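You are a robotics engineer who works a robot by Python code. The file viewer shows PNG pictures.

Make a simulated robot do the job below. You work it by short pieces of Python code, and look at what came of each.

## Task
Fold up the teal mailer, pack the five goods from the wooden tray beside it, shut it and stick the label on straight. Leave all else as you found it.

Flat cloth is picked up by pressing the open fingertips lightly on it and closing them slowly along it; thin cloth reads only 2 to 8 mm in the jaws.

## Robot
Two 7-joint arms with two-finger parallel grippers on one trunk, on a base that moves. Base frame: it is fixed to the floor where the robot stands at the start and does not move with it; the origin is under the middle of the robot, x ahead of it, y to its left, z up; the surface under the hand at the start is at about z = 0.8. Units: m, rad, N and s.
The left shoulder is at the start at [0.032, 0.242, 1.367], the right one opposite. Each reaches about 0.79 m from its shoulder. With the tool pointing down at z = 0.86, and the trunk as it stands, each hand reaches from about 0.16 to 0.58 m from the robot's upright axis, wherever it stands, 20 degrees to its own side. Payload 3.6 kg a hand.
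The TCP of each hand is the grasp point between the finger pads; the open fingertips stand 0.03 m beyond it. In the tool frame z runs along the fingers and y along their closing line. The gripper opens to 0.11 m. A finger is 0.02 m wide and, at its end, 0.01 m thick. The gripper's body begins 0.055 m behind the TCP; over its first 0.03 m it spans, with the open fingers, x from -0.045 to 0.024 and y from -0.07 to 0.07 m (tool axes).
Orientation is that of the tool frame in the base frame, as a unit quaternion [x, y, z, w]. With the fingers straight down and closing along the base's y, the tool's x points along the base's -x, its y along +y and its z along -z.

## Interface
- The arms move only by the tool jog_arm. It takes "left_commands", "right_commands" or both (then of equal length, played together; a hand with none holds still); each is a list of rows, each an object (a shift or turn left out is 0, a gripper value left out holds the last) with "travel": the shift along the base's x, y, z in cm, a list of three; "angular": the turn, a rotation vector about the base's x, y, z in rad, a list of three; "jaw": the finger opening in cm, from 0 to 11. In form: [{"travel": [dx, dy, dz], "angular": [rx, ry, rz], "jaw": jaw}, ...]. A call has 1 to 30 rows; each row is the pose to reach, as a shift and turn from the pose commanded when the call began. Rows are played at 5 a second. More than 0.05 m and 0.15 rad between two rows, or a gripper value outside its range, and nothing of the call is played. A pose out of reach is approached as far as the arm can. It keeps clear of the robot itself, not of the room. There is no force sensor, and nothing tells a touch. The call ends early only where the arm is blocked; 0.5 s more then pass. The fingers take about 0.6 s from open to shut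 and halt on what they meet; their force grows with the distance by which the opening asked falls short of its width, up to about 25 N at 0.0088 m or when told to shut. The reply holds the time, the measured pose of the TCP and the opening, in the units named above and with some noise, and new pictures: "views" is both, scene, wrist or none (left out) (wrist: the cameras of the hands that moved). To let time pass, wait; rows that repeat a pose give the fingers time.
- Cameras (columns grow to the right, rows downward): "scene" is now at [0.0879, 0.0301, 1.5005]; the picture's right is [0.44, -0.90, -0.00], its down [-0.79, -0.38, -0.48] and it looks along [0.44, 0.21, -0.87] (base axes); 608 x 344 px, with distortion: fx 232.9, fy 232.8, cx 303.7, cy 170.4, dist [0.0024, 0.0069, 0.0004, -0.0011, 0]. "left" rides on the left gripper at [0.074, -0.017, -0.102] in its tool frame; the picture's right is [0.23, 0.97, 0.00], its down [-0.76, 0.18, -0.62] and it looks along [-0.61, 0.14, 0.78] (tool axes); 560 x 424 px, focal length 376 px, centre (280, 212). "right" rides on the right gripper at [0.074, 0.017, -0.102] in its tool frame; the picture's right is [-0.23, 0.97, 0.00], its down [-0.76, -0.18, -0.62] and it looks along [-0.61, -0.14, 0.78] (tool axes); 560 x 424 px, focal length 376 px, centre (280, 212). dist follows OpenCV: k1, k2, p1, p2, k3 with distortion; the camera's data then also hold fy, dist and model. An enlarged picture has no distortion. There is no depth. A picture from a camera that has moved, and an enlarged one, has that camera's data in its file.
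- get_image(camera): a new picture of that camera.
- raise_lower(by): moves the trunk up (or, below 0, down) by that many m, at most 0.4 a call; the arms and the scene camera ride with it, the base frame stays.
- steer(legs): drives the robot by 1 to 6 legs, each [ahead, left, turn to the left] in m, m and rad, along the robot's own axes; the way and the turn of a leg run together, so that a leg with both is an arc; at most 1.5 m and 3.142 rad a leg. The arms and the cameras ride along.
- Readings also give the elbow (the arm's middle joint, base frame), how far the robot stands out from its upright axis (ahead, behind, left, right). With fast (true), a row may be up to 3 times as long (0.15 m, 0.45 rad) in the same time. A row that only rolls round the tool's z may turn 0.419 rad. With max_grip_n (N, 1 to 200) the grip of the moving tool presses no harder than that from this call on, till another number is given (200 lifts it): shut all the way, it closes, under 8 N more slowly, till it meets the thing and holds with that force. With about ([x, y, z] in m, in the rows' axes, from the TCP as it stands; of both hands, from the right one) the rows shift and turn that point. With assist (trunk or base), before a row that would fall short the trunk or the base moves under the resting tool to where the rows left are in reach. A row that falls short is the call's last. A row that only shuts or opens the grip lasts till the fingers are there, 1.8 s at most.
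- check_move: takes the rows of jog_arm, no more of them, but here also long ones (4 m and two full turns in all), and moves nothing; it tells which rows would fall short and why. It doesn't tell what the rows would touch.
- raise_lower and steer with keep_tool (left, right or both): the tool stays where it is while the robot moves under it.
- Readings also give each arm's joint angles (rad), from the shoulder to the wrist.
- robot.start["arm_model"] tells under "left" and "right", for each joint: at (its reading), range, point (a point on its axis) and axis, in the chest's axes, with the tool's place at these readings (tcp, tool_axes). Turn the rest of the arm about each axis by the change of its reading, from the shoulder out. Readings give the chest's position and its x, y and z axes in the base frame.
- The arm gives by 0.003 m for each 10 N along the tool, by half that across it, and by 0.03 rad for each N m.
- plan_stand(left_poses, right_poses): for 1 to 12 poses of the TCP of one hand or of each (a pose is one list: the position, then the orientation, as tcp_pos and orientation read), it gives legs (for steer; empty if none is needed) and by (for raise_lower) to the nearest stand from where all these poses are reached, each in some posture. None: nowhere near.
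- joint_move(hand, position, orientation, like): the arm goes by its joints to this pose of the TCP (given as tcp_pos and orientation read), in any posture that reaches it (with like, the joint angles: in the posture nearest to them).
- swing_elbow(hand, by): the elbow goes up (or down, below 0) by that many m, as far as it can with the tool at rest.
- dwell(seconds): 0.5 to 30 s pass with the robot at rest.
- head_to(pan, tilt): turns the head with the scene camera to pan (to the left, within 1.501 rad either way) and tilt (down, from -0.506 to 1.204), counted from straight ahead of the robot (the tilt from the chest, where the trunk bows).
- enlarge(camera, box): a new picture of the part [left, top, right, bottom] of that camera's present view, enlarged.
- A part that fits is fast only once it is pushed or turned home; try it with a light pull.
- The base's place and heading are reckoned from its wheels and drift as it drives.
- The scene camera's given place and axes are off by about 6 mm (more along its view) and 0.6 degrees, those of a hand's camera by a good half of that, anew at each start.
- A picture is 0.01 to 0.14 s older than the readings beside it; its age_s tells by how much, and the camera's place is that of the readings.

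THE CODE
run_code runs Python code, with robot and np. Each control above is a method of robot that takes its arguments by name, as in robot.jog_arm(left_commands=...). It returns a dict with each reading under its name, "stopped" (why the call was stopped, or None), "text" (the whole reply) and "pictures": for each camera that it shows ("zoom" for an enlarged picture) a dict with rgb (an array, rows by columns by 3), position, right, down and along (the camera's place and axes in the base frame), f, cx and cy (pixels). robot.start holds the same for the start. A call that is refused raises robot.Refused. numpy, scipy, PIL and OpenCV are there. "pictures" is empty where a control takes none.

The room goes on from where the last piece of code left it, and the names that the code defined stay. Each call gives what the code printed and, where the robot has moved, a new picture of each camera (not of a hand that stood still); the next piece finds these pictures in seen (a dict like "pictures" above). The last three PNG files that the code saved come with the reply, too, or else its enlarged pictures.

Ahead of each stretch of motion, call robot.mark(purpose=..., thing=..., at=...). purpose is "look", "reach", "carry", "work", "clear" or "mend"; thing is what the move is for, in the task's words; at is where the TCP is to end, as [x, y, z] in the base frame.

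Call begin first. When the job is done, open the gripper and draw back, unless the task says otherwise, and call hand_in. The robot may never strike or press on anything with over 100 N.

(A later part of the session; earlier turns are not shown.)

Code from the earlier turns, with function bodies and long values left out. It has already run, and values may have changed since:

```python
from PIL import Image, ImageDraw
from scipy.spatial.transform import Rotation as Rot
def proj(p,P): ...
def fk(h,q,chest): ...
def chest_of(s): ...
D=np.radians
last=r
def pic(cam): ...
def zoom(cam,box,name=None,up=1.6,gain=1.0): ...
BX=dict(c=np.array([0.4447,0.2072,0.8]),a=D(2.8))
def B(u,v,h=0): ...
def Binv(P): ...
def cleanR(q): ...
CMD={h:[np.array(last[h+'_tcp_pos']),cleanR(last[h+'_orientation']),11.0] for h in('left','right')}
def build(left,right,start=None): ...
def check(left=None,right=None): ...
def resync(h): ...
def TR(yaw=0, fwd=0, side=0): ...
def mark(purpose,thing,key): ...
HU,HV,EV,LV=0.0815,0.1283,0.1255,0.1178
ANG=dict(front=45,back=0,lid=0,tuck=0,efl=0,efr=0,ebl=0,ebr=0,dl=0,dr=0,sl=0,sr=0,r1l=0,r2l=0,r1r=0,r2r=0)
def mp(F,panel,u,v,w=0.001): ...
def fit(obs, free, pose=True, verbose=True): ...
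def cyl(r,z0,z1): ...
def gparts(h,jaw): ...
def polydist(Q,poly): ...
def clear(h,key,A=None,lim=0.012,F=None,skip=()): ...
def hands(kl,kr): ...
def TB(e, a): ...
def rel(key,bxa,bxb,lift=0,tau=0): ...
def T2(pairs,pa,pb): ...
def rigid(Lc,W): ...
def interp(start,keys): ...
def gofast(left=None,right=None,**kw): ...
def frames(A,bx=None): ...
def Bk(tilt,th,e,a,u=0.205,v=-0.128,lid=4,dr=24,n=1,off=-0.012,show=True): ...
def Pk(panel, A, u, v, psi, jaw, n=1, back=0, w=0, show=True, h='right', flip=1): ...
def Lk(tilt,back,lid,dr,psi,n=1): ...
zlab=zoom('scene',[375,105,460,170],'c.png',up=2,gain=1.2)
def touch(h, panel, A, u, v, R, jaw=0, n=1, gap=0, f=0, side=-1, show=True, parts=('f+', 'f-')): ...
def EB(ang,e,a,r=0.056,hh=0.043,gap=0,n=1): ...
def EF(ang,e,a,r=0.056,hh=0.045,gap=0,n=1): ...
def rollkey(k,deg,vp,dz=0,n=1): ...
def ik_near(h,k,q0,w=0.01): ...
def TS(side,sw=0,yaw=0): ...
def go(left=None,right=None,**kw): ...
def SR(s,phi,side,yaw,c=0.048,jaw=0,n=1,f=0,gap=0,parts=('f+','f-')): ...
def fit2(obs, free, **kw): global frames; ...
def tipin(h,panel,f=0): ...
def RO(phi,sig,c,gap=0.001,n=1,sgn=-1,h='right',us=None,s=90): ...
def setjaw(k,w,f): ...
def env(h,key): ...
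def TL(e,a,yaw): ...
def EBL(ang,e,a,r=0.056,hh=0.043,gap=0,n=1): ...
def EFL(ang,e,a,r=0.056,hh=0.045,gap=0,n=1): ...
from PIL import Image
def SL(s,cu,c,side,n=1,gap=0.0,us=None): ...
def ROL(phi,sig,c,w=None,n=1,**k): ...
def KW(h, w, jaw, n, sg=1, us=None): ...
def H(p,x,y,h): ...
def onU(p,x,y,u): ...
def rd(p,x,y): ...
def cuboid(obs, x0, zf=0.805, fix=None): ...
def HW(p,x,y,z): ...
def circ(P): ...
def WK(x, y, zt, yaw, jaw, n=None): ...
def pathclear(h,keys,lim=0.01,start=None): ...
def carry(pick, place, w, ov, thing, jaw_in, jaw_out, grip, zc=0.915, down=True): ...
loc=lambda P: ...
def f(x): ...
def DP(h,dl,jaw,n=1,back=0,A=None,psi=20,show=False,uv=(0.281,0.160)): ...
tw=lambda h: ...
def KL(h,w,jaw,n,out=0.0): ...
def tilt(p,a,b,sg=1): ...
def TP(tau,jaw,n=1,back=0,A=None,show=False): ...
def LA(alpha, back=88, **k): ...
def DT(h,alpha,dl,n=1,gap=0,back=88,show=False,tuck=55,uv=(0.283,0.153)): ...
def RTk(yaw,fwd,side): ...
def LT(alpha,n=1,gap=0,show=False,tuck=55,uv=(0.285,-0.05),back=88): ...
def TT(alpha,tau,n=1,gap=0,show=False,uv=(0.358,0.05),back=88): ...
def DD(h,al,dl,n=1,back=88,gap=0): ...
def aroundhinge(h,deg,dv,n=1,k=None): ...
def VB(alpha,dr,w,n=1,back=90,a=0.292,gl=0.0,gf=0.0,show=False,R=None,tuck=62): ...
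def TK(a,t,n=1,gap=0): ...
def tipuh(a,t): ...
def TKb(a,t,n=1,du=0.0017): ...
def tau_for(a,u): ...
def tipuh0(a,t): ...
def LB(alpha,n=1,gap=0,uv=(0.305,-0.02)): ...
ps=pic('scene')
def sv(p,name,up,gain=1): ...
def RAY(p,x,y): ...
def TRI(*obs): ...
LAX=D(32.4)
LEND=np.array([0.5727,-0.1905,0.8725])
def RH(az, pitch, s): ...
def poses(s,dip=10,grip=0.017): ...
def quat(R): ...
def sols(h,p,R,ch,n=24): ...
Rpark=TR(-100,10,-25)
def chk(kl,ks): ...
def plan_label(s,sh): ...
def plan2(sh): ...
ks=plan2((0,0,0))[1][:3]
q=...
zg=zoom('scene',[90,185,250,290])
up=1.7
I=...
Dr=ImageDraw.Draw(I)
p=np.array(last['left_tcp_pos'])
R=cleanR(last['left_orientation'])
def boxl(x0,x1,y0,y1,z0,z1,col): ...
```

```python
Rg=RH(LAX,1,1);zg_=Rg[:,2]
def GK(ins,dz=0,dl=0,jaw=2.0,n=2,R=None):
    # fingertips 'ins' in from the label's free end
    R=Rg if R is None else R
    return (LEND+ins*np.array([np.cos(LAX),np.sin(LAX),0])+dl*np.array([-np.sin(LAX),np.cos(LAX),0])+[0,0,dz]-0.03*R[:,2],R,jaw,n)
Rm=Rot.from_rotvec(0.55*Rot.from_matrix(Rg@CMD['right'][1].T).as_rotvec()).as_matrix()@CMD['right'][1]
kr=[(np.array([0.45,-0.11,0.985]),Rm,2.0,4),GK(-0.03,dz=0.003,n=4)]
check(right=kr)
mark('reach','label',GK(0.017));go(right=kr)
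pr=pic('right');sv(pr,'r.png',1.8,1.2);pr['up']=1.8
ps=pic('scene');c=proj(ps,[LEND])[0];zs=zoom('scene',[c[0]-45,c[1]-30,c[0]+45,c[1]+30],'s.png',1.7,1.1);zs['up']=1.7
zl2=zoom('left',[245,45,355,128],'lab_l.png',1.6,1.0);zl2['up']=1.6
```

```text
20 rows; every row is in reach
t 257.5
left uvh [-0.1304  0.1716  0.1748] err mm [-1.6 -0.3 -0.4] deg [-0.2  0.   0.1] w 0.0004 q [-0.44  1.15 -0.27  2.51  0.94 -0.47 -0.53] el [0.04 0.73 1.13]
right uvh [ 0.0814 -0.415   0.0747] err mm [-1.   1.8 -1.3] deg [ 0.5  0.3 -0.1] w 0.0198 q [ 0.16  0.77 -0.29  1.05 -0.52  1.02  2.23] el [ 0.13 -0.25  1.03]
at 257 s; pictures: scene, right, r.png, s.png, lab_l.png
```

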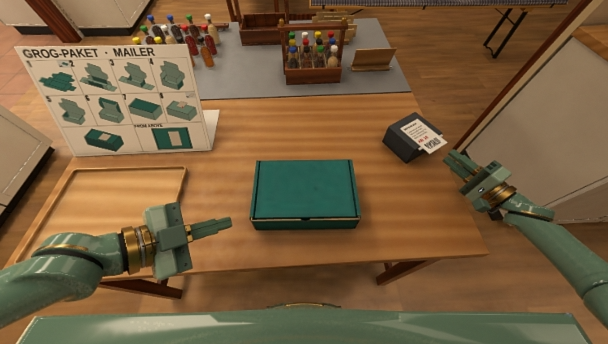

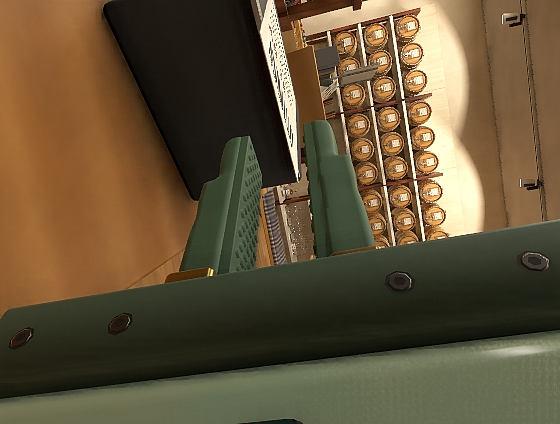

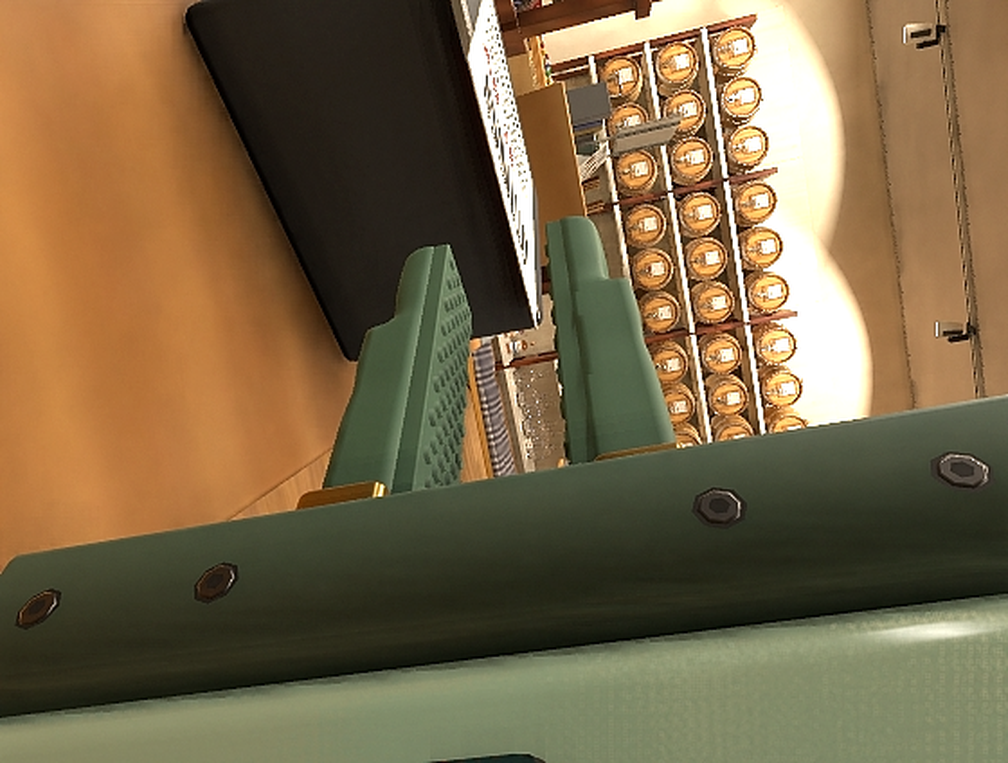

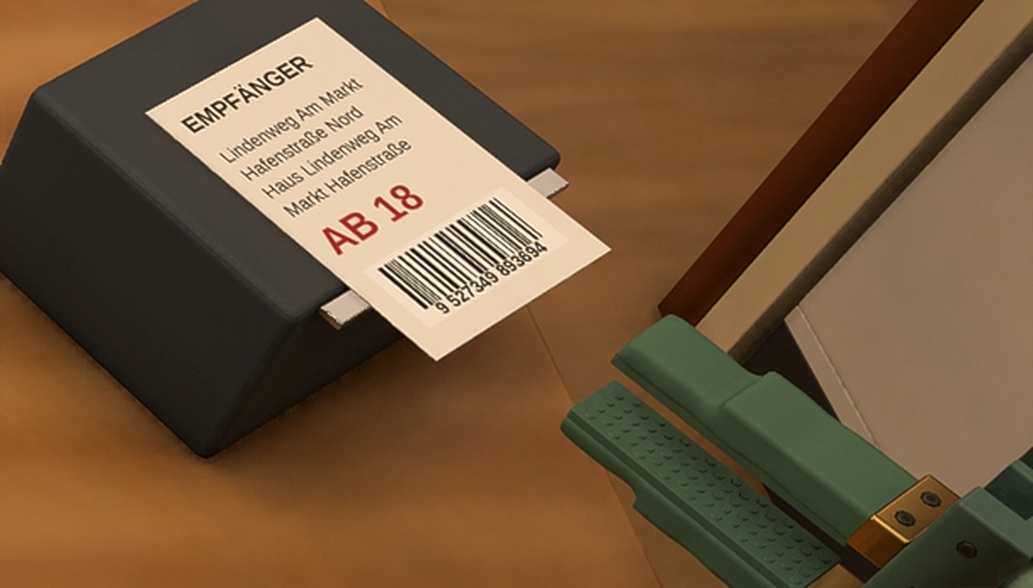

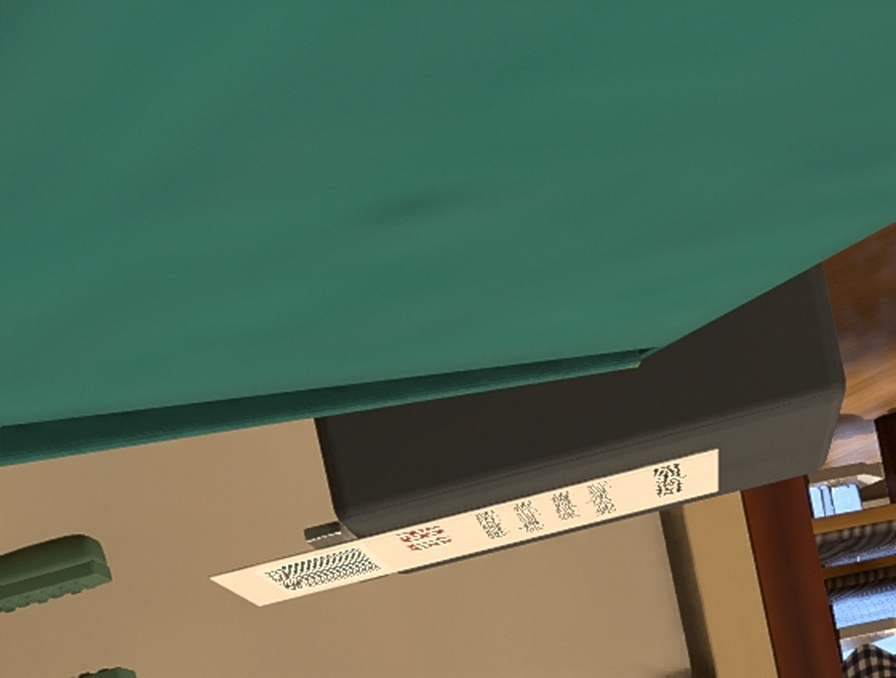

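```python
zr=zoom('right',[180,0,400,200],'r.png',2,1.0);zr['up']=2
p=np.array(last['right_tcp_pos']);R=cleanR(last['right_orientation'])
for P in ([0.5524,-0.1581,0.8726],[0.5935,-0.2233,0.8722]):print((proj(zr,[np.array(P)])[0]+.5)*2-.5,(proj(zs,[np.array(P)])[0]+.5)*1.7-.5)
for l in([.01,-.0099,.03],[-.01,-.0099,.03],[.01,.0099,.03],[-.01,.0099,.03]):print(l,(proj(zr,[p+R@l])[0]+.5)*2-.5,(proj(zs,[p+R@l])[0]+.5)*1.7-.5)
c=proj(ps,[B(0,0,0.08)])[0];zb=zoom('scene',[c[0]-70,c[1]-42,c[0]+70,c[1]+46],'b.png',1.9,1.4);zb['up']=1.9
```

```text
[421.90834269 161.86552373] [434.87394557 357.26810161]
[584.92778124 794.13030929] [610.13191937 246.22057788]
[0.01, -0.0099, 0.03] [392.85550989 556.51702579] [566.10073278 405.58150483]
[-0.01, -0.0099, 0.03] [447.10702972 732.7822638 ] [611.22484212 375.73734305]
[0.01, 0.0099, 0.03] [599.66170854 511.74053951] [600.97893588 363.17078656]
[-0.01, 0.0099, 0.03] [639.19602888 694.53642399] [646.91839678 332.96942401]
at 257 s; pictures: r.png, b.png
```

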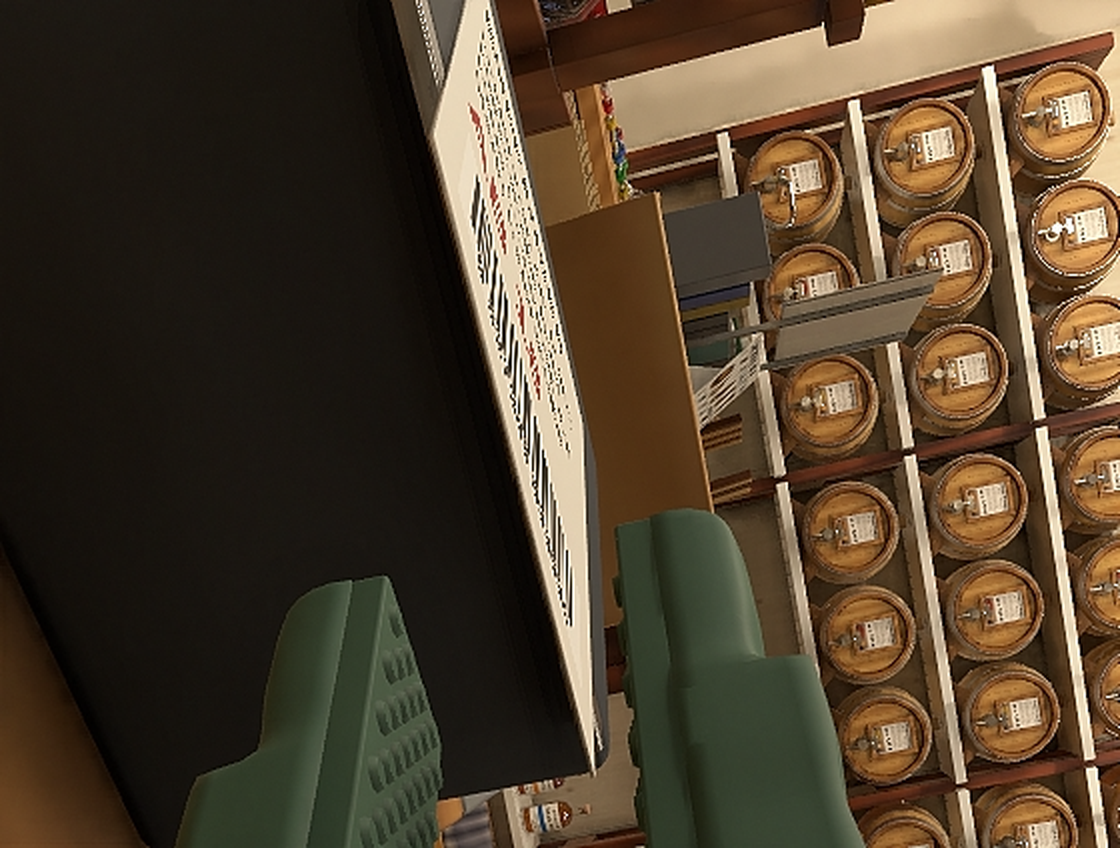

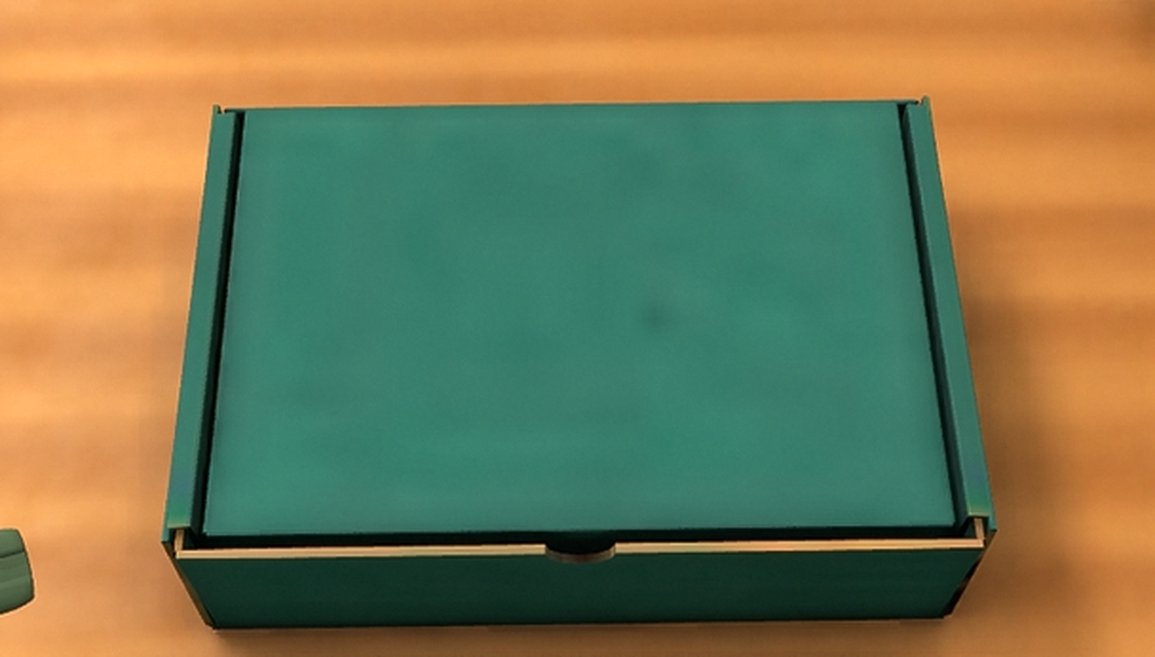

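```python
a=TRI((zr,427,135),(zs,437,361));b=TRI((zr,592,773),(zs,611,250));print(a,b)
print('in tool',R.T@(a[0]-p),R.T@(b[0]-p))
fl=TRI((zr,387,576),(zs,569,409));fu=TRI((zr,616,526),(zs,612,362));print('fingers',R.T@(fl[0]-p),fl[1],R.T@(fu[0]-p),fu[1])
print('far',TRI((zs,146,112),(zl2,718,449)),TRI((zs,318,17),(zl2,719,492)),TRI((zs,318,17),(zr,583,425)))
print('ends by left cam',TRI((zs,437,361),(zl2,210,576)),TRI((zs,611,250),(zl2,261,606)))
print('plate',TRI((zs,338,322),(zl2,305,537)))
for nm,q in dict(fl=(204,532),fr=(954,523),bl=(244,110),br=(899,103)).items():print(nm,np.round(H(zb,*q,0.084),4))
```

```text
(array([ 0.5497, -0.157 ,  0.8741]), [0.2, 0.2]) (array([ 0.5902, -0.221 ,  0.8742]), [0.3, 0.3])
in tool [ 0.03854864 -0.00000509  0.0583823 ] [-0.03718453  0.00085893  0.05835669]
fingers [ 0.00888933 -0.01090364  0.02896602] [0.3, 0.3] [0.00891338 0.01128997 0.02834693] [0.2, 0.2]
far (array([ 0.6491, -0.0968,  0.8731]), [1.0, 1.0]) (array([ 0.6901, -0.1616,  0.873 ]), [1.3, 1.3]) (array([ 0.6871, -0.1608,  0.8742]), [0.2, 0.2])
ends by left cam (array([ 0.5527, -0.1585,  0.8722]), [1.2, 1.2]) (array([ 0.5935, -0.2228,  0.8724]), [1.4, 1.4])
plate (array([ 0.5669, -0.1346,  0.8712]), [0.3, 0.3])
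fl [-0.0769  0.1179  0.084 ]
fr [-0.0762 -0.1162  0.084 ]
bl [0.0841 0.12   0.084 ]
br [ 0.085  -0.1174  0.084 ]
at 257 s; pictures: none, as the robot has not moved
```

```python
kr=[GK(0.017,dz=0.003,n=4)]
mark('reach','label',kr[-1]);go(right=kr)
zr=zoom('right',[170,20,400,220],'r.png',2,1.0);zr['up']=2
zs=zoom('scene',[c0:=proj(pic('scene'),[LEND])[0][0]-45,proj(pic('scene'),[LEND])[0][1]-30,c0+90,proj(pic('scene'),[LEND])[0][1]+30],'s.png',1.7,1.1);zs['up']=1.7
```

```text
t 258.7
left uvh [-0.1304  0.1716  0.1748] err mm [-1.6 -0.3 -0.4] deg [-0.2  0.   0.1] w 0.0004 q [-0.44  1.15 -0.28  2.51  0.94 -0.47 -0.53] el [0.04 0.73 1.13]
right uvh [ 0.1189 -0.3904  0.0726] err mm [-3.2  1.3 -3.4] deg [ 0.4  0.4 -0.1] w 0.0198 q [ 0.29  0.7  -0.36  0.97 -0.55  0.97  2.26] el [ 0.16 -0.24  1.02]
at 259 s; pictures: scene, right, r.png, s.png
```

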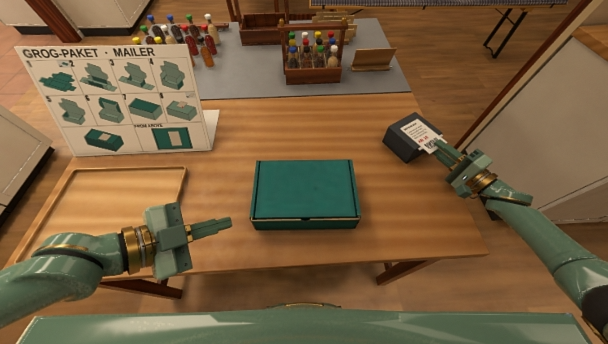

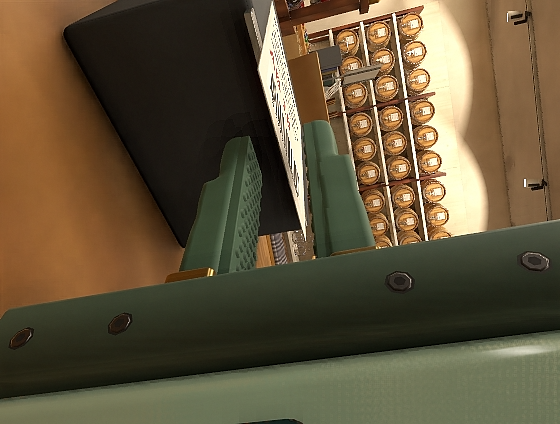

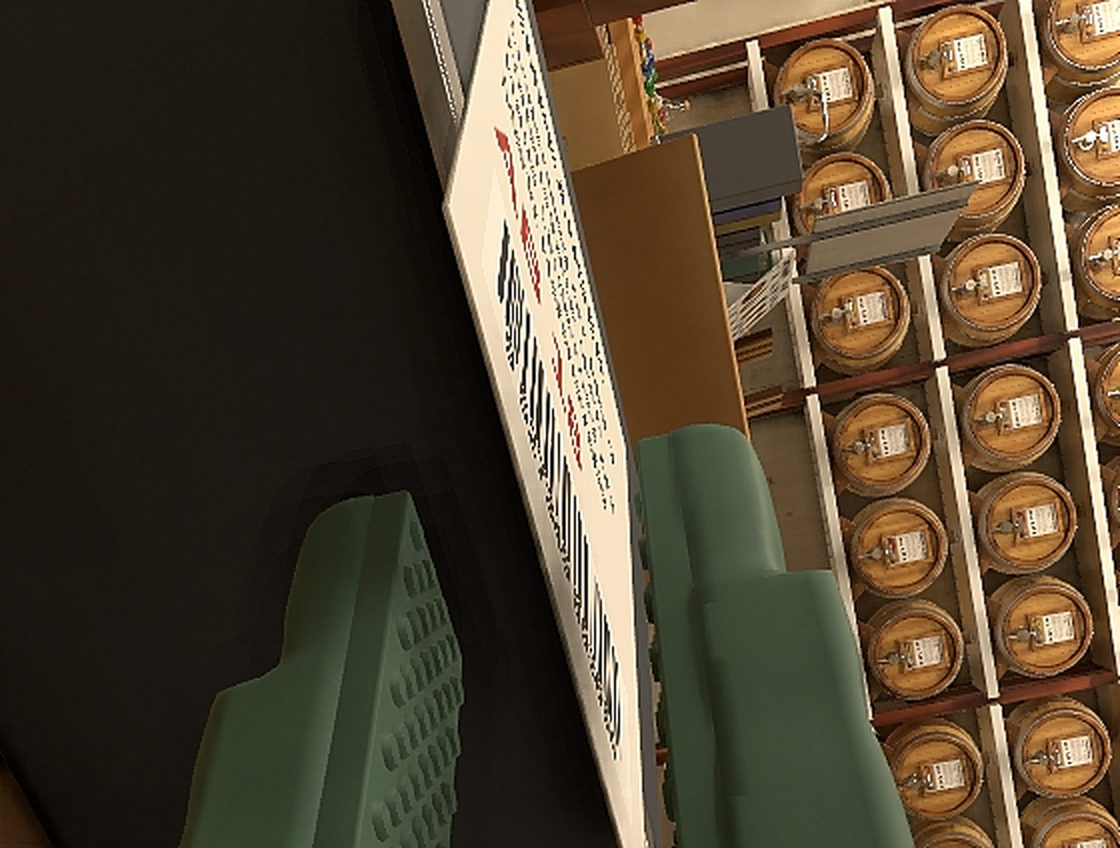

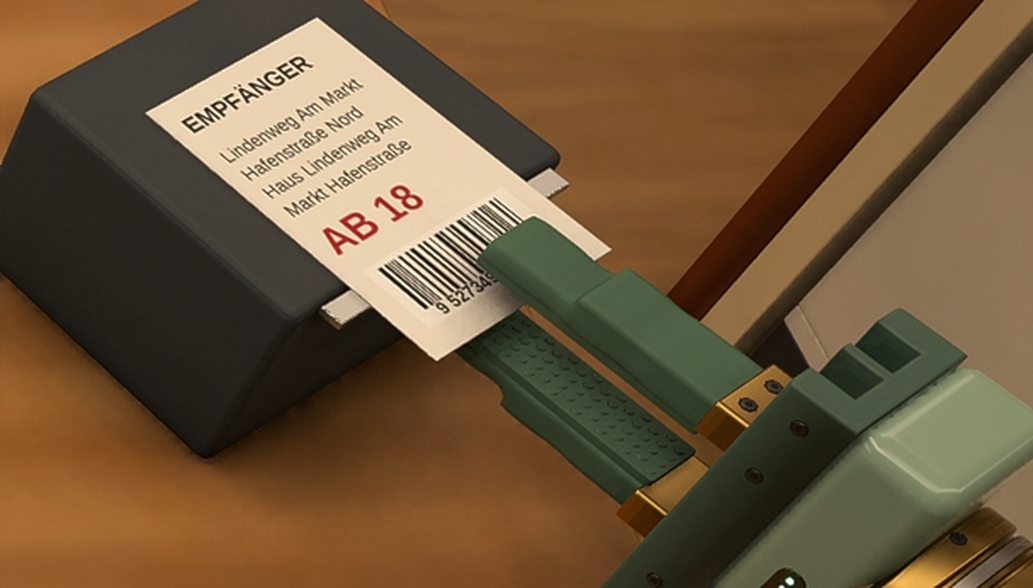

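```python
p=np.array(last['right_tcp_pos']);R=cleanR(last['right_orientation'])
a=TRI((zr,443,205),(zs,437,361));print(a,R.T@(a[0]-p))
kr=[GK(0.018,dz=0.0052,n=1,jaw=1.4),GK(0.018,dz=0.0052,n=3,jaw=0.4),GK(0.018,dz=0.0052,n=2,jaw=0)]
mark('reach','label',kr[-1]);go(right=kr)
zr=zoom('right',[150,10,430,250],'r.png',2,1.0);zr['up']=2
zs=zoom('scene',[c0,proj(pic('scene'),[LEND])[0][1]-30,c0+90,proj(pic('scene'),[LEND])[0][1]+30],'s.png',1.7,1.1);zs['up']=1.7
zl2=zoom('left',[245,45,355,128],'lab_l.png',1.6,1.0);zl2['up']=1.6
```

```text
(array([ 0.5496, -0.1572,  0.8747]), [0.4, 0.4]) [0.03772981 0.0020283  0.01330292]
t 260.1
left uvh [-0.1303  0.1716  0.1748] err mm [-1.5 -0.3 -0.4] deg [-0.2  0.   0.1] w 0.0004 q [-0.44  1.15 -0.28  2.51  0.94 -0.47 -0.53] el [0.04 0.73 1.13]
right uvh [ 0.1198 -0.3899  0.0769] err mm [-3.2  1.2 -1.3] deg [ 0.4  0.4 -0.1] w 0.0 q [ 0.29  0.71 -0.36  0.99 -0.54  0.96  2.27] el [ 0.16 -0.23  1.02]
at 260 s; pictures: scene, right, r.png, s.png, lab_l.png
```

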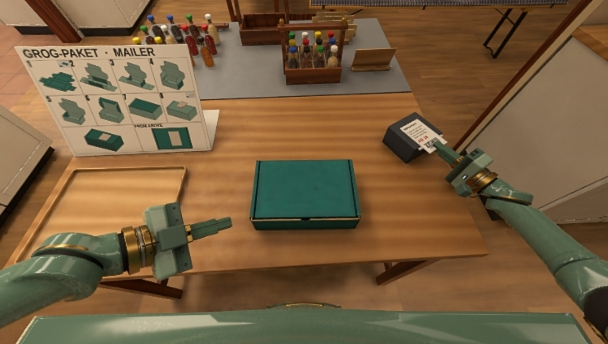

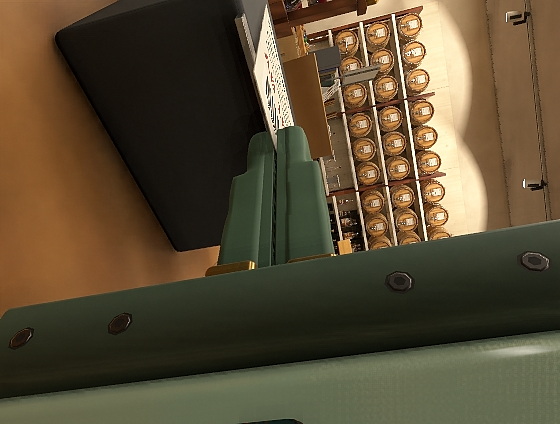

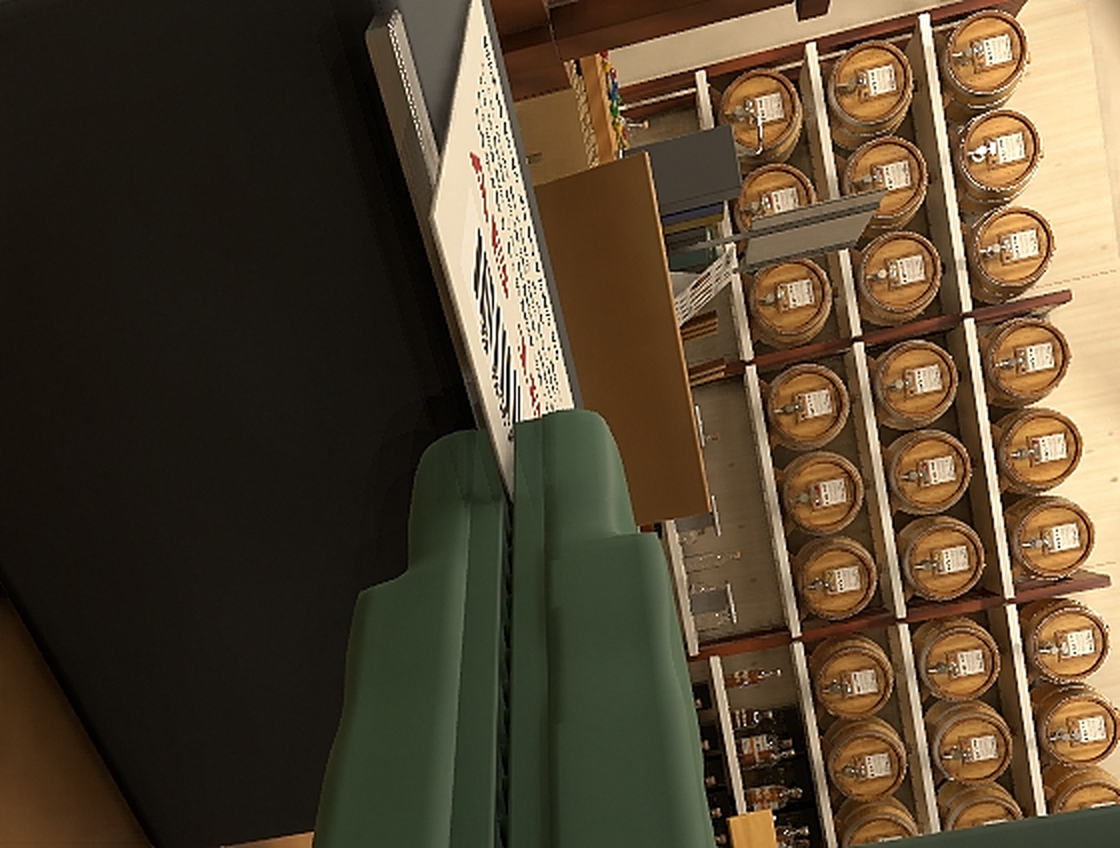

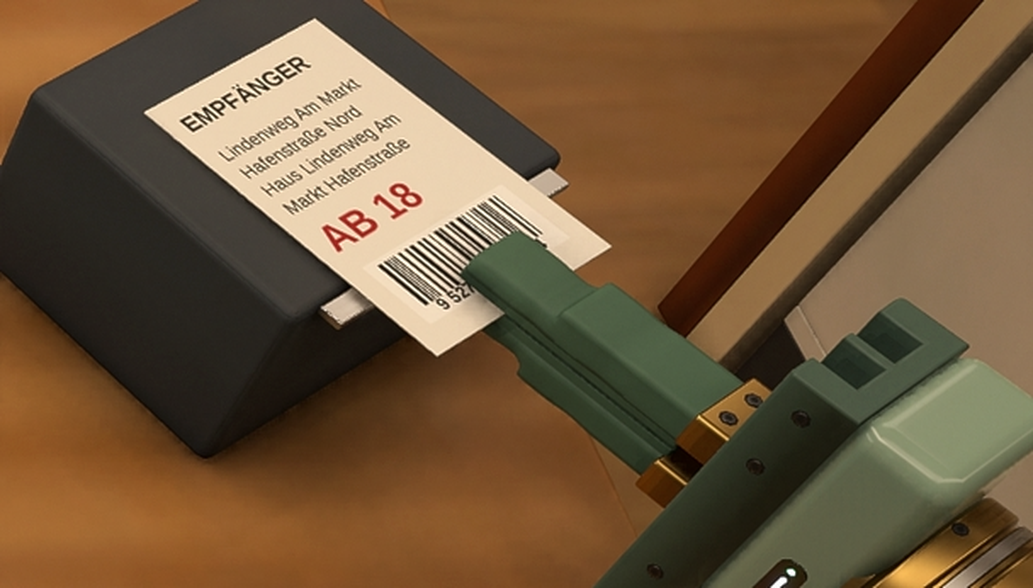

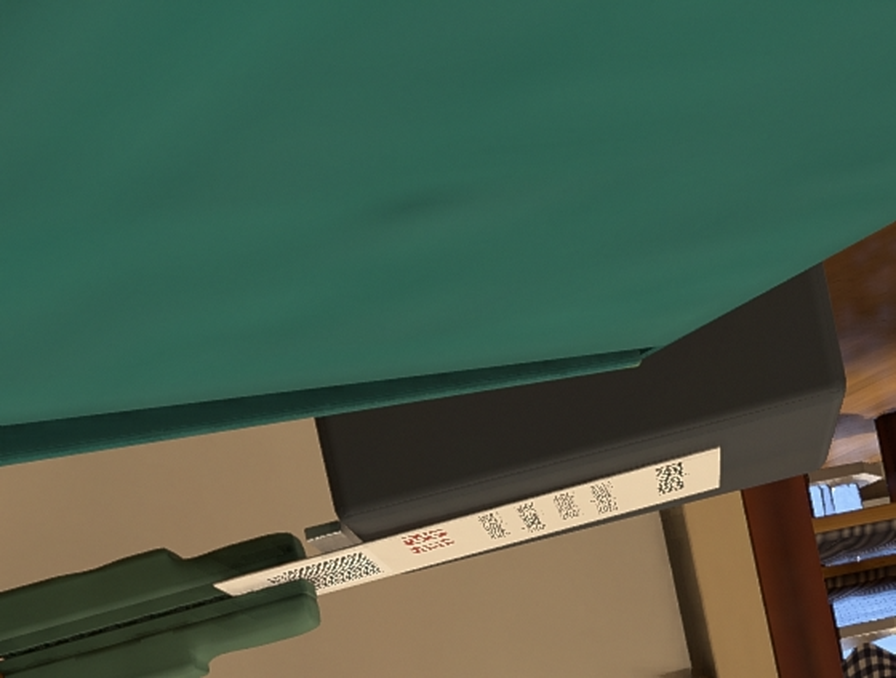

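```python
kr=[GK(0.014,dz=0.014,n=2,jaw=0),GK(0.0,dz=0.06,dl=0.02,n=3,jaw=0)]
mark('carry','label',kr[-1]);go(right=kr)
zr=zoom('right',[150,0,430,240],'r.png',2,1.0);zr['up']=2
ps=pic('scene');p=np.array(last['right_tcp_pos']);R=cleanR(last['right_orientation']);c=proj(ps,[p+R@[0,0,0.06]])[0]
zs=zoom('scene',[c[0]-50,c[1]-30,c[0]+50,c[1]+34],'s.png',1.8,1.1);zs['up']=1.8
pl=pic('left');c=proj(pl,[p+R@[0,0,0.06]])[0];print(c)
zl2=zoom('left',[c[0]-60,c[1]-45,c[0]+60,c[1]+45],'lab_l.png',1.6,1.0);zl2['up']=1.6
```

```text
t 261.6
left uvh [-0.1303  0.1717  0.1748] err mm [-1.5 -0.2 -0.4] deg [-0.2 -0.   0. ] w 0.0004 q [-0.44  1.15 -0.28  2.51  0.94 -0.47 -0.53] el [0.04 0.72 1.13]
right uvh [ 0.0938 -0.3836  0.1316] err mm [-3.3  0.3 -1.4] deg [0.3 0.5 0. ] w 0.0 q [ 0.08  0.83 -0.24  1.37 -0.48  0.73  2.43] el [ 0.11 -0.27  1.05]
[292.56087506 143.67846012]
at 262 s; pictures: scene, right, r.png, s.png, lab_l.png
```

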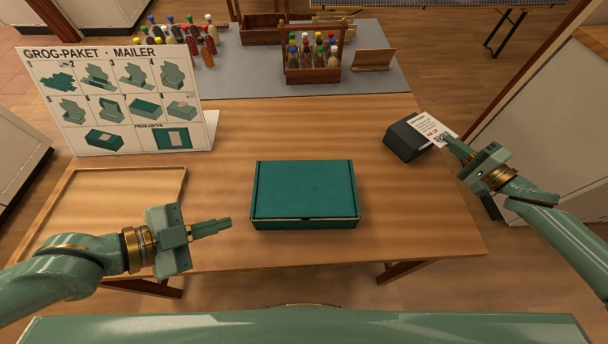

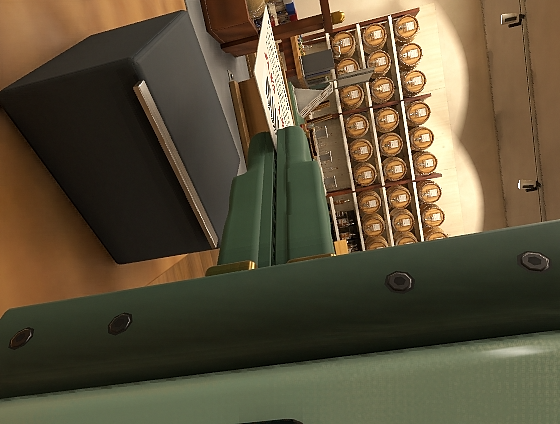

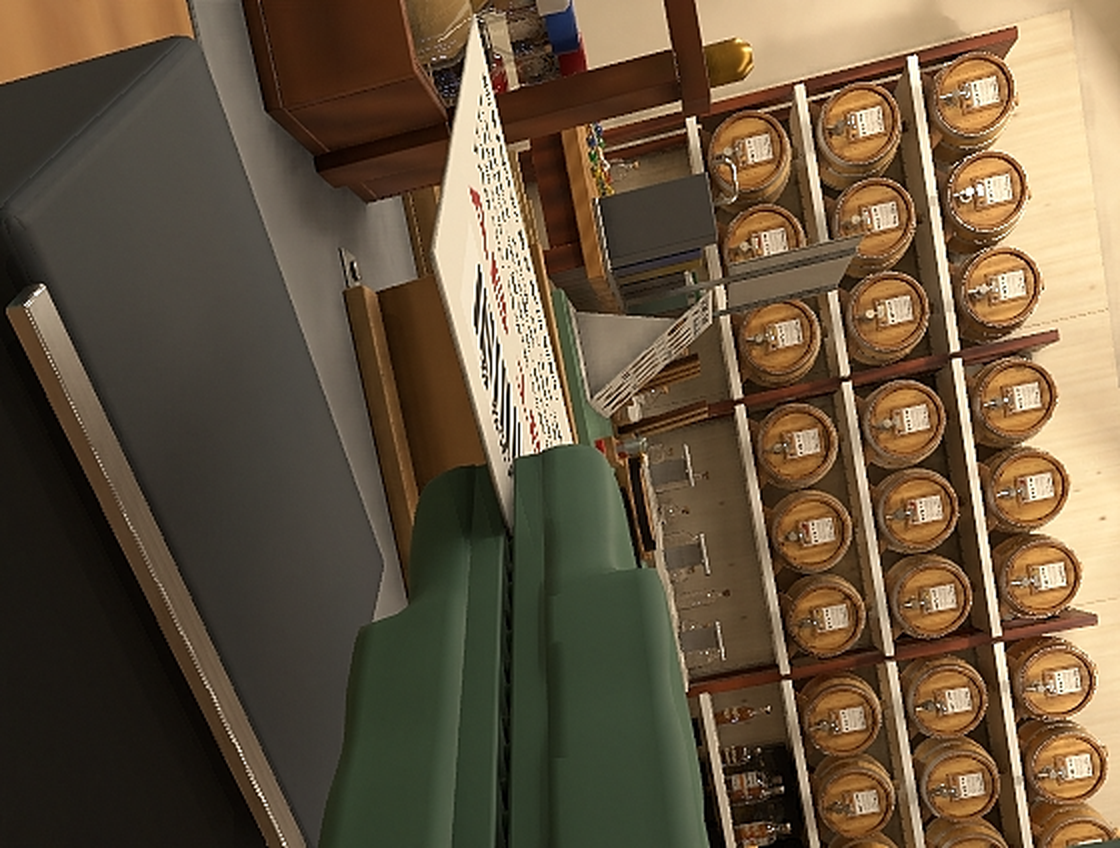

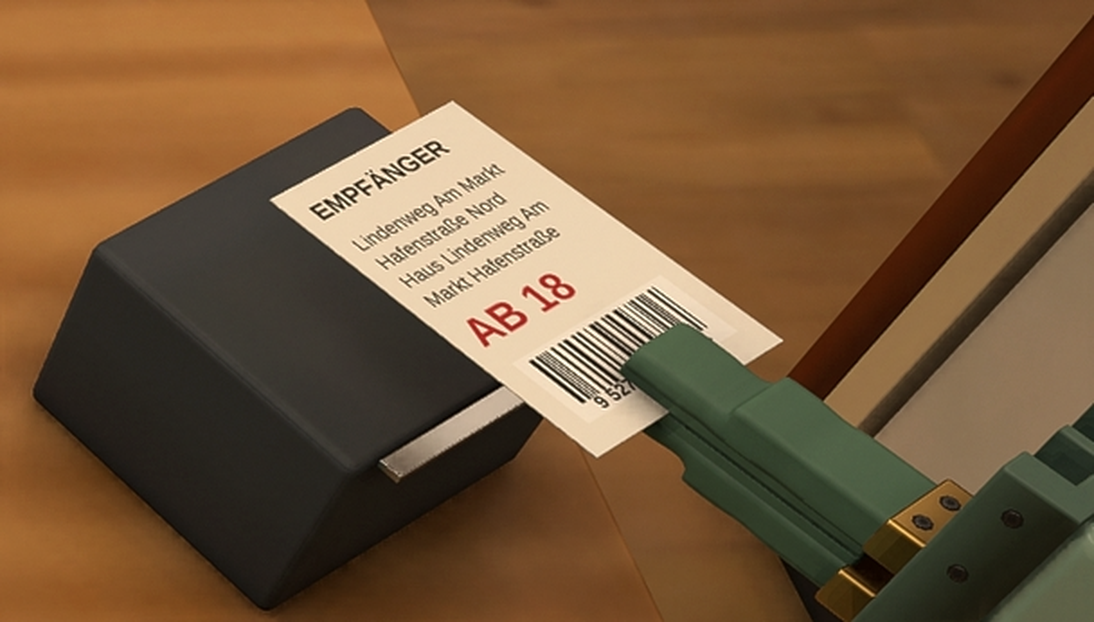

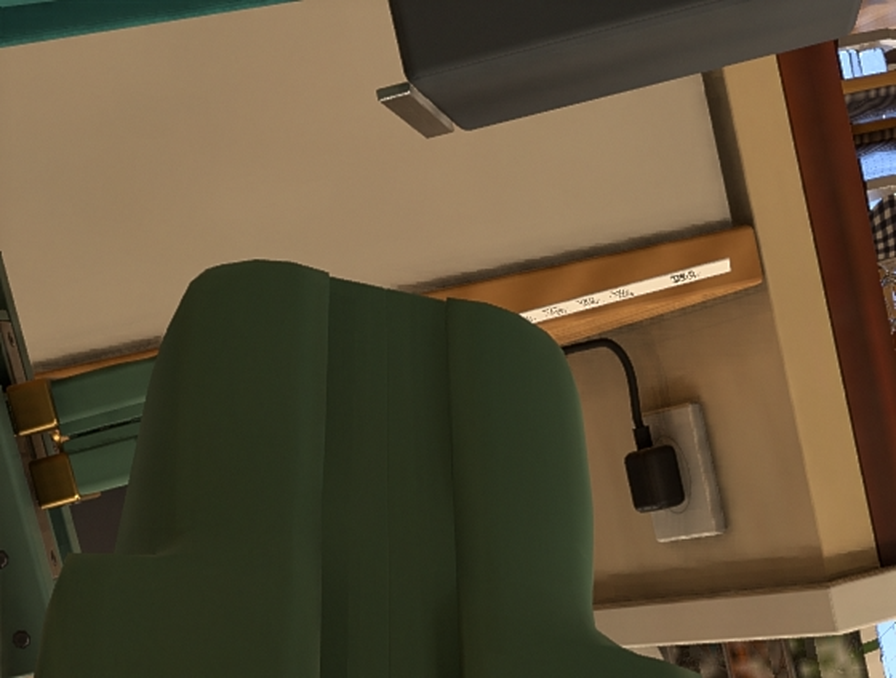

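```python
a=TRI((zr,431,255),(zs,598,458));b=TRI((zr,475,15),(zs,270,199));print(R.T@(a[0]-p),a[1],R.T@(b[0]-p),b[1])
def onplane(pc,x,y,p,R,off=0):
    o,d=RAY(pc,x,y);n=R[:,1];t=(off-(o-p)@n)/(d@n);return R.T@(o+t*d-p)
LC=np.array([onplane(zs,*q,p,R,0.0002) for q in[(598,458),(783,341),(452,101),(270,199)]]);print(LC.round(4))
ax=(LC[2]+LC[3]-LC[0]-LC[1])/2;print('centre',LC.mean(0).round(4),'skew deg',np.degrees(np.arctan2(ax[0],ax[2])).round(2),'len',np.linalg.norm(ax).round(4))
# check the way to the lid from the stand 13 cm further back
sh=np.array([-0.13,0,0]);g,l=poses(1)
print(chk([(B(0.03,0.12,0.2)-sh,Rpark,0,8)],[(l[0]+[0.0,0,0.04]-sh,l[1],0,8),(l[0]-sh,l[1],0,2),(l[0]-0.05*l[1][:,2]-sh,l[1],0,2),(l[0]+[-0.04,-0.1,0.05]-sh,l[1],0,2)]))
sh=np.array([-0.13,-0.04,0])
print(chk([(B(0.03,0.12,0.2)-sh,Rpark,0,8)],[(l[0]+[0.0,0,0.04]-sh,l[1],0,8),(l[0]-sh,l[1],0,2),(l[0]-0.05*l[1][:,2]-sh,l[1],0,2),(l[0]+[-0.04,-0.1,0.05]-sh,l[1],0,2)]))
for sh in([-0.13,0,0],[-0.13,-0.04,0],[-0.16,-0.04,0],[-0.16,-0.08,0]):
    sh=np.array(sh);q=np.array(last['right_joint angles'])
    for P,Rr,j in interp(CMD['right'],[(l[0]+[0.0,0,0.04]-sh,l[1],0,8),(l[0]-sh,l[1],0,2)]):q,e,er=ik_near('right',(P,Rr),q)
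    pts=fk('right',q,chest_of(last))[2];print(sh,q.round(2),(pts[3]+sh).round(2),(pts[5]+sh).round(2))
```

```text
[ 0.03743268 -0.00030384  0.01417892] [0.1, 0.1] [0.03728528 0.00006688 0.12841613] [0.0, 0.0]
[[ 0.0378  0.0002  0.014 ]
 [-0.038   0.0002  0.0137]
 [-0.0383  0.0002  0.1277]
 [ 0.0375  0.0002  0.1284]]
centre [-0.0002  0.0002  0.071 ] skew deg -0.17 len 0.1142
(15, 'every row is in reach')
(16, 'every row is in reach')
[-0.13  0.    0.  ] [-0.08 -0.23 -0.48  1.65 -1.26 -0.57  2.87] [-0.07  0.04  0.96] [0.18 0.17 0.94]
[-0.13 -0.04  0.  ] [-0.05 -0.31 -0.52  1.55 -1.39 -0.61  2.98] [-0.06  0.03  0.97] [0.18 0.17 0.94]
[-0.16 -0.04  0.  ] [ 0.05 -0.31 -0.5   1.46 -1.35 -0.61  2.98] [-0.06  0.03  0.97] [0.18 0.17 0.94]
[-0.16 -0.08  0.  ] [ 0.08 -0.38 -0.53  1.37 -1.35 -0.66  2.98] [-0.05  0.01  0.98] [0.19 0.17 0.95]
at 262 s; pictures: scene
```

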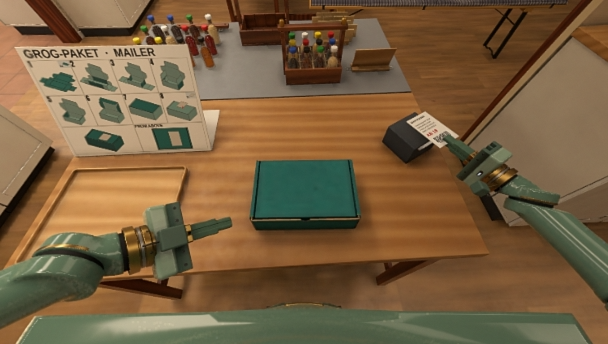

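```python
robot.mark(purpose='carry',thing='label',at=[float(x) for x in l[0]])
p0=np.array(last['right_tcp_pos']);
last=robot.steer(legs=[[-0.14,0.04,0.0]]);print(last['text'])
resync('left');resync('right')
ps=pic('scene');c=proj(ps,[B(0,0,0.06)])[0];zb=zoom('scene',[c[0]-62,c[1]-38,c[0]+62,c[1]+38],'b.png',1.9,1.4);zb['up']=1.9
```

```text
time: 263.4
left_tcp_pos: [0.1693, 0.4051, 0.9736]
left_orientation: [0.592, 0.634, -0.129, 0.481]
left_gripper_width: 0.0004
left_joint angles: [-0.436, 1.152, -0.278, 2.508, 0.935, -0.466, -0.529]
left_elbow: [-0.0964, 0.762, 1.1304]
right_tcp_pos: [0.3945, -0.1508, 0.932]
right_orientation: [0.348, 0.624, 0.615, 0.334]
right_gripper_width: 0.0
right_joint angles: [0.079, 0.833, -0.236, 1.365, -0.475, 0.737, 2.429]
right_elbow: [-0.0345, -0.2298, 1.0476]
trunk travel left (down, up): [-0.376, 0.388]
robot x, y, heading: [-0.1063, 0.2413, -0.007]
stands out: [0.536, 0.311, 0.599, 0.552]
chest position: [-0.0755, 0.2389, 1.262]
chest axes: [[0.996, -0.0066, -0.0891], [0.0067, 1.0, 0.0003], [0.0891, -0.0009, 0.996]]
head pan, tilt: [0.0, 0.998]
at 263 s; pictures: scene, right, left, b.png
```

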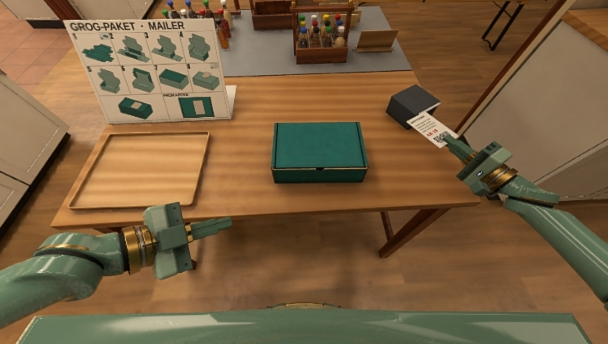

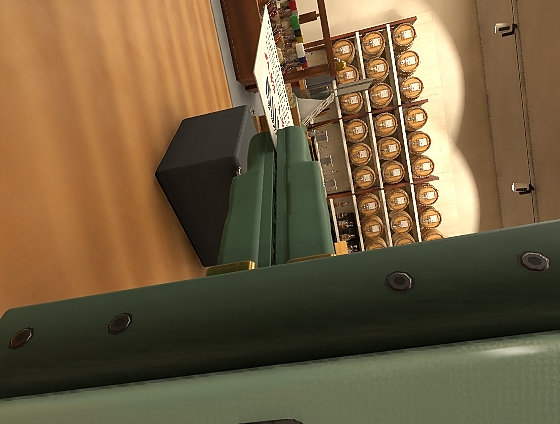

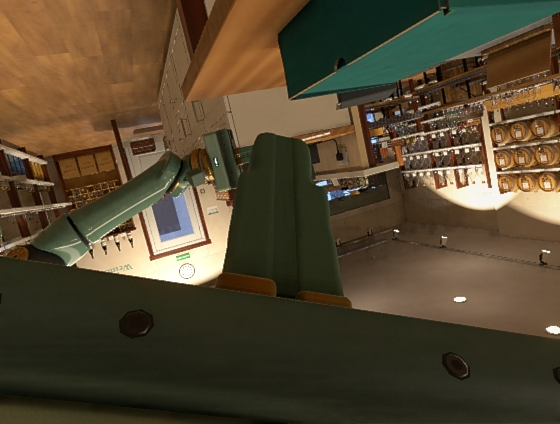

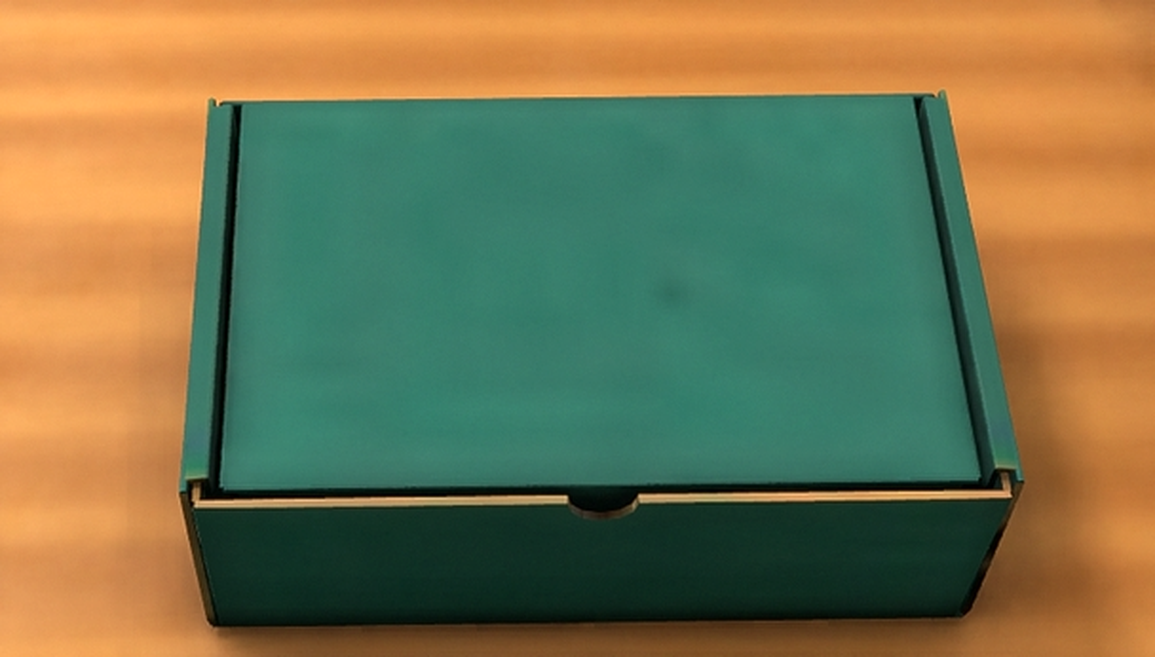

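```python
LQ=dict(fl=(222,487),fr=(981,479),bl=(241,102),br=(914,96))
for h in(0.083,0.085):
    W={nm:np.array(HW(zb,*q,0.8+h)) for nm,q in LQ.items()}
    print(h,{k:Binv(v).round(4)[:2] for k,v in W.items()})
    ev=(W['fl']-W['fr']+W['bl']-W['br']);eu=(W['bl']-W['fl']+W['br']-W['fr']);print('yaw by v',np.degrees(np.arctan2(-ev[0],ev[1])).round(2),'by u',np.degrees(np.arctan2(eu[1],eu[0])).round(2),'centre',Binv(sum(W.values())/4).round(4))
fit([(zb,*LQ['fl'],'lid',0.3255,0.1178),(zb,*LQ['fr'],'lid',0.3255,-0.1178),(zb,*LQ['bl'],'lid',0.164,0.1178),(zb,*LQ['br'],'lid',0.164,-0.1178),(zb,217,626,'front',-0.083,EV),(zb,961,615,'front',-0.083,-EV),(zb,195,503,'front',-0.1647,0.1255),(zb,1010,494,'front',-0.1647,-0.1255)],['back','lid','front'])
F=frames(ANG);print(180-ANG['back']-ANG['lid'],[Binv(mp(F,'lid',u,0)).round(4) for u in(0.164,0.3255)])
```

```text
0.083 {'fl': array([-0.0766,  0.1159]), 'fr': array([-0.0763, -0.1182]), 'bl': array([0.0861, 0.1179]), 'br': array([ 0.0864, -0.1193])}
yaw by v 0.07 by u 0.16 centre [ 0.0049 -0.0009  0.083 ]
0.085 {'fl': array([-0.0779,  0.1156]), 'fr': array([-0.0776, -0.1176]), 'bl': array([0.0841, 0.1176]), 'br': array([ 0.0844, -0.1186])}
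yaw by v 0.07 by u 0.18 centre [ 0.0033 -0.0007  0.085 ]
c [0.441  0.1931 0.8   ] a 0.17 {'back': 87.3, 'lid': 93.3, 'front': 87.5} res mm [0.3 0.1 1.  0.8 1.3 1.7 0.5 0.9]
-0.6836925380418819 [array([ 0.0853, -0.    ,  0.0824]), array([-0.0761, -0.    ,  0.0805])]
at 263 s; pictures: none, as the robot has not moved
```

```python
ANG['tuck']=88;bk=ANG['back']
UF,VC=0.059,-0.0205
def RK(du=0,dv=0,h=0.0835,dip=9,yaw=0,jaw=0,n=2,back=0):
    R=RH(BX['a']+D(0.17+yaw),dip,1);return (B(UF+du,VC+dv,h)-R@[-0.0002,0,0.128+back],R,jaw,n)
Rlp=TR(-100,18,-25)
def LP(u,v,h,n=2,R=None,jaw=0):
    # lowest point of the left fingertips at (u,v,h)
    R=Rlp if R is None else R;G=gparts('left',jaw);W=np.vstack([G['f+'],G['f-']])@R.T;m=W[:,2]<W[:,2].min()+0.0015
    c=W[m].mean(0);c[2]=W[:,2].min();return (B(u,v,h)-c,R,jaw,n)
print(Rlp[:,2].round(2),LP(0.045,VC,0.085)[0]+Rlp@[0,0,.03]-B(0.045,VC,0.085))
kr=[(np.array([0.37,0.02,0.965]),RH(D(14),6,1),0,4),RK(h=0.10,n=6)]
kl=[LP(-0.08,0.14,0.17,n=5,R=TR(-100,22,-38)),LP(0.045,0.055,0.135,n=5)]
check(left=kl,right=kr)
S,n=build(kl,kr);print([hands(a,b) for a,b in zip(S['left'],S['right'])])
print([clear('right',k) for k in S['right']],[clear('left',k) for k in S['left']])
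print('laid',clear('right',RK()),clear('right',RK(jaw=0.6)),hands(LP(0.045,VC,0.085),RK()))
check(left=kl+[LP(0.045,VC,0.085),LP(0.045,VC,0.08),LP(-0.04,VC,0.08)],right=kr+[RK(),RK(back=0.05)])
```

```text
[ 0.31 -0.4  -0.86] [ 0.00688257 -0.00837033  0.00716762]
10 rows; every row is in reach
[427, 360, 296, 240, 211, 175, 134, 104, 95, 86]
[{}, {}, {}, {}, {}, {}, {}, {}, {}, {}] [{}, {}, {}, {}, {}, {}, {}, {}, {}, {}]
laid {'f-:front': 5, 'f-:lid': 4, 'f-:tuck': 6} {'f-:front': 2, 'f-:lid': 1, 'f-:tuck': 4} 33
16 rows; every row is in reach
at 263 s; pictures: scene
```

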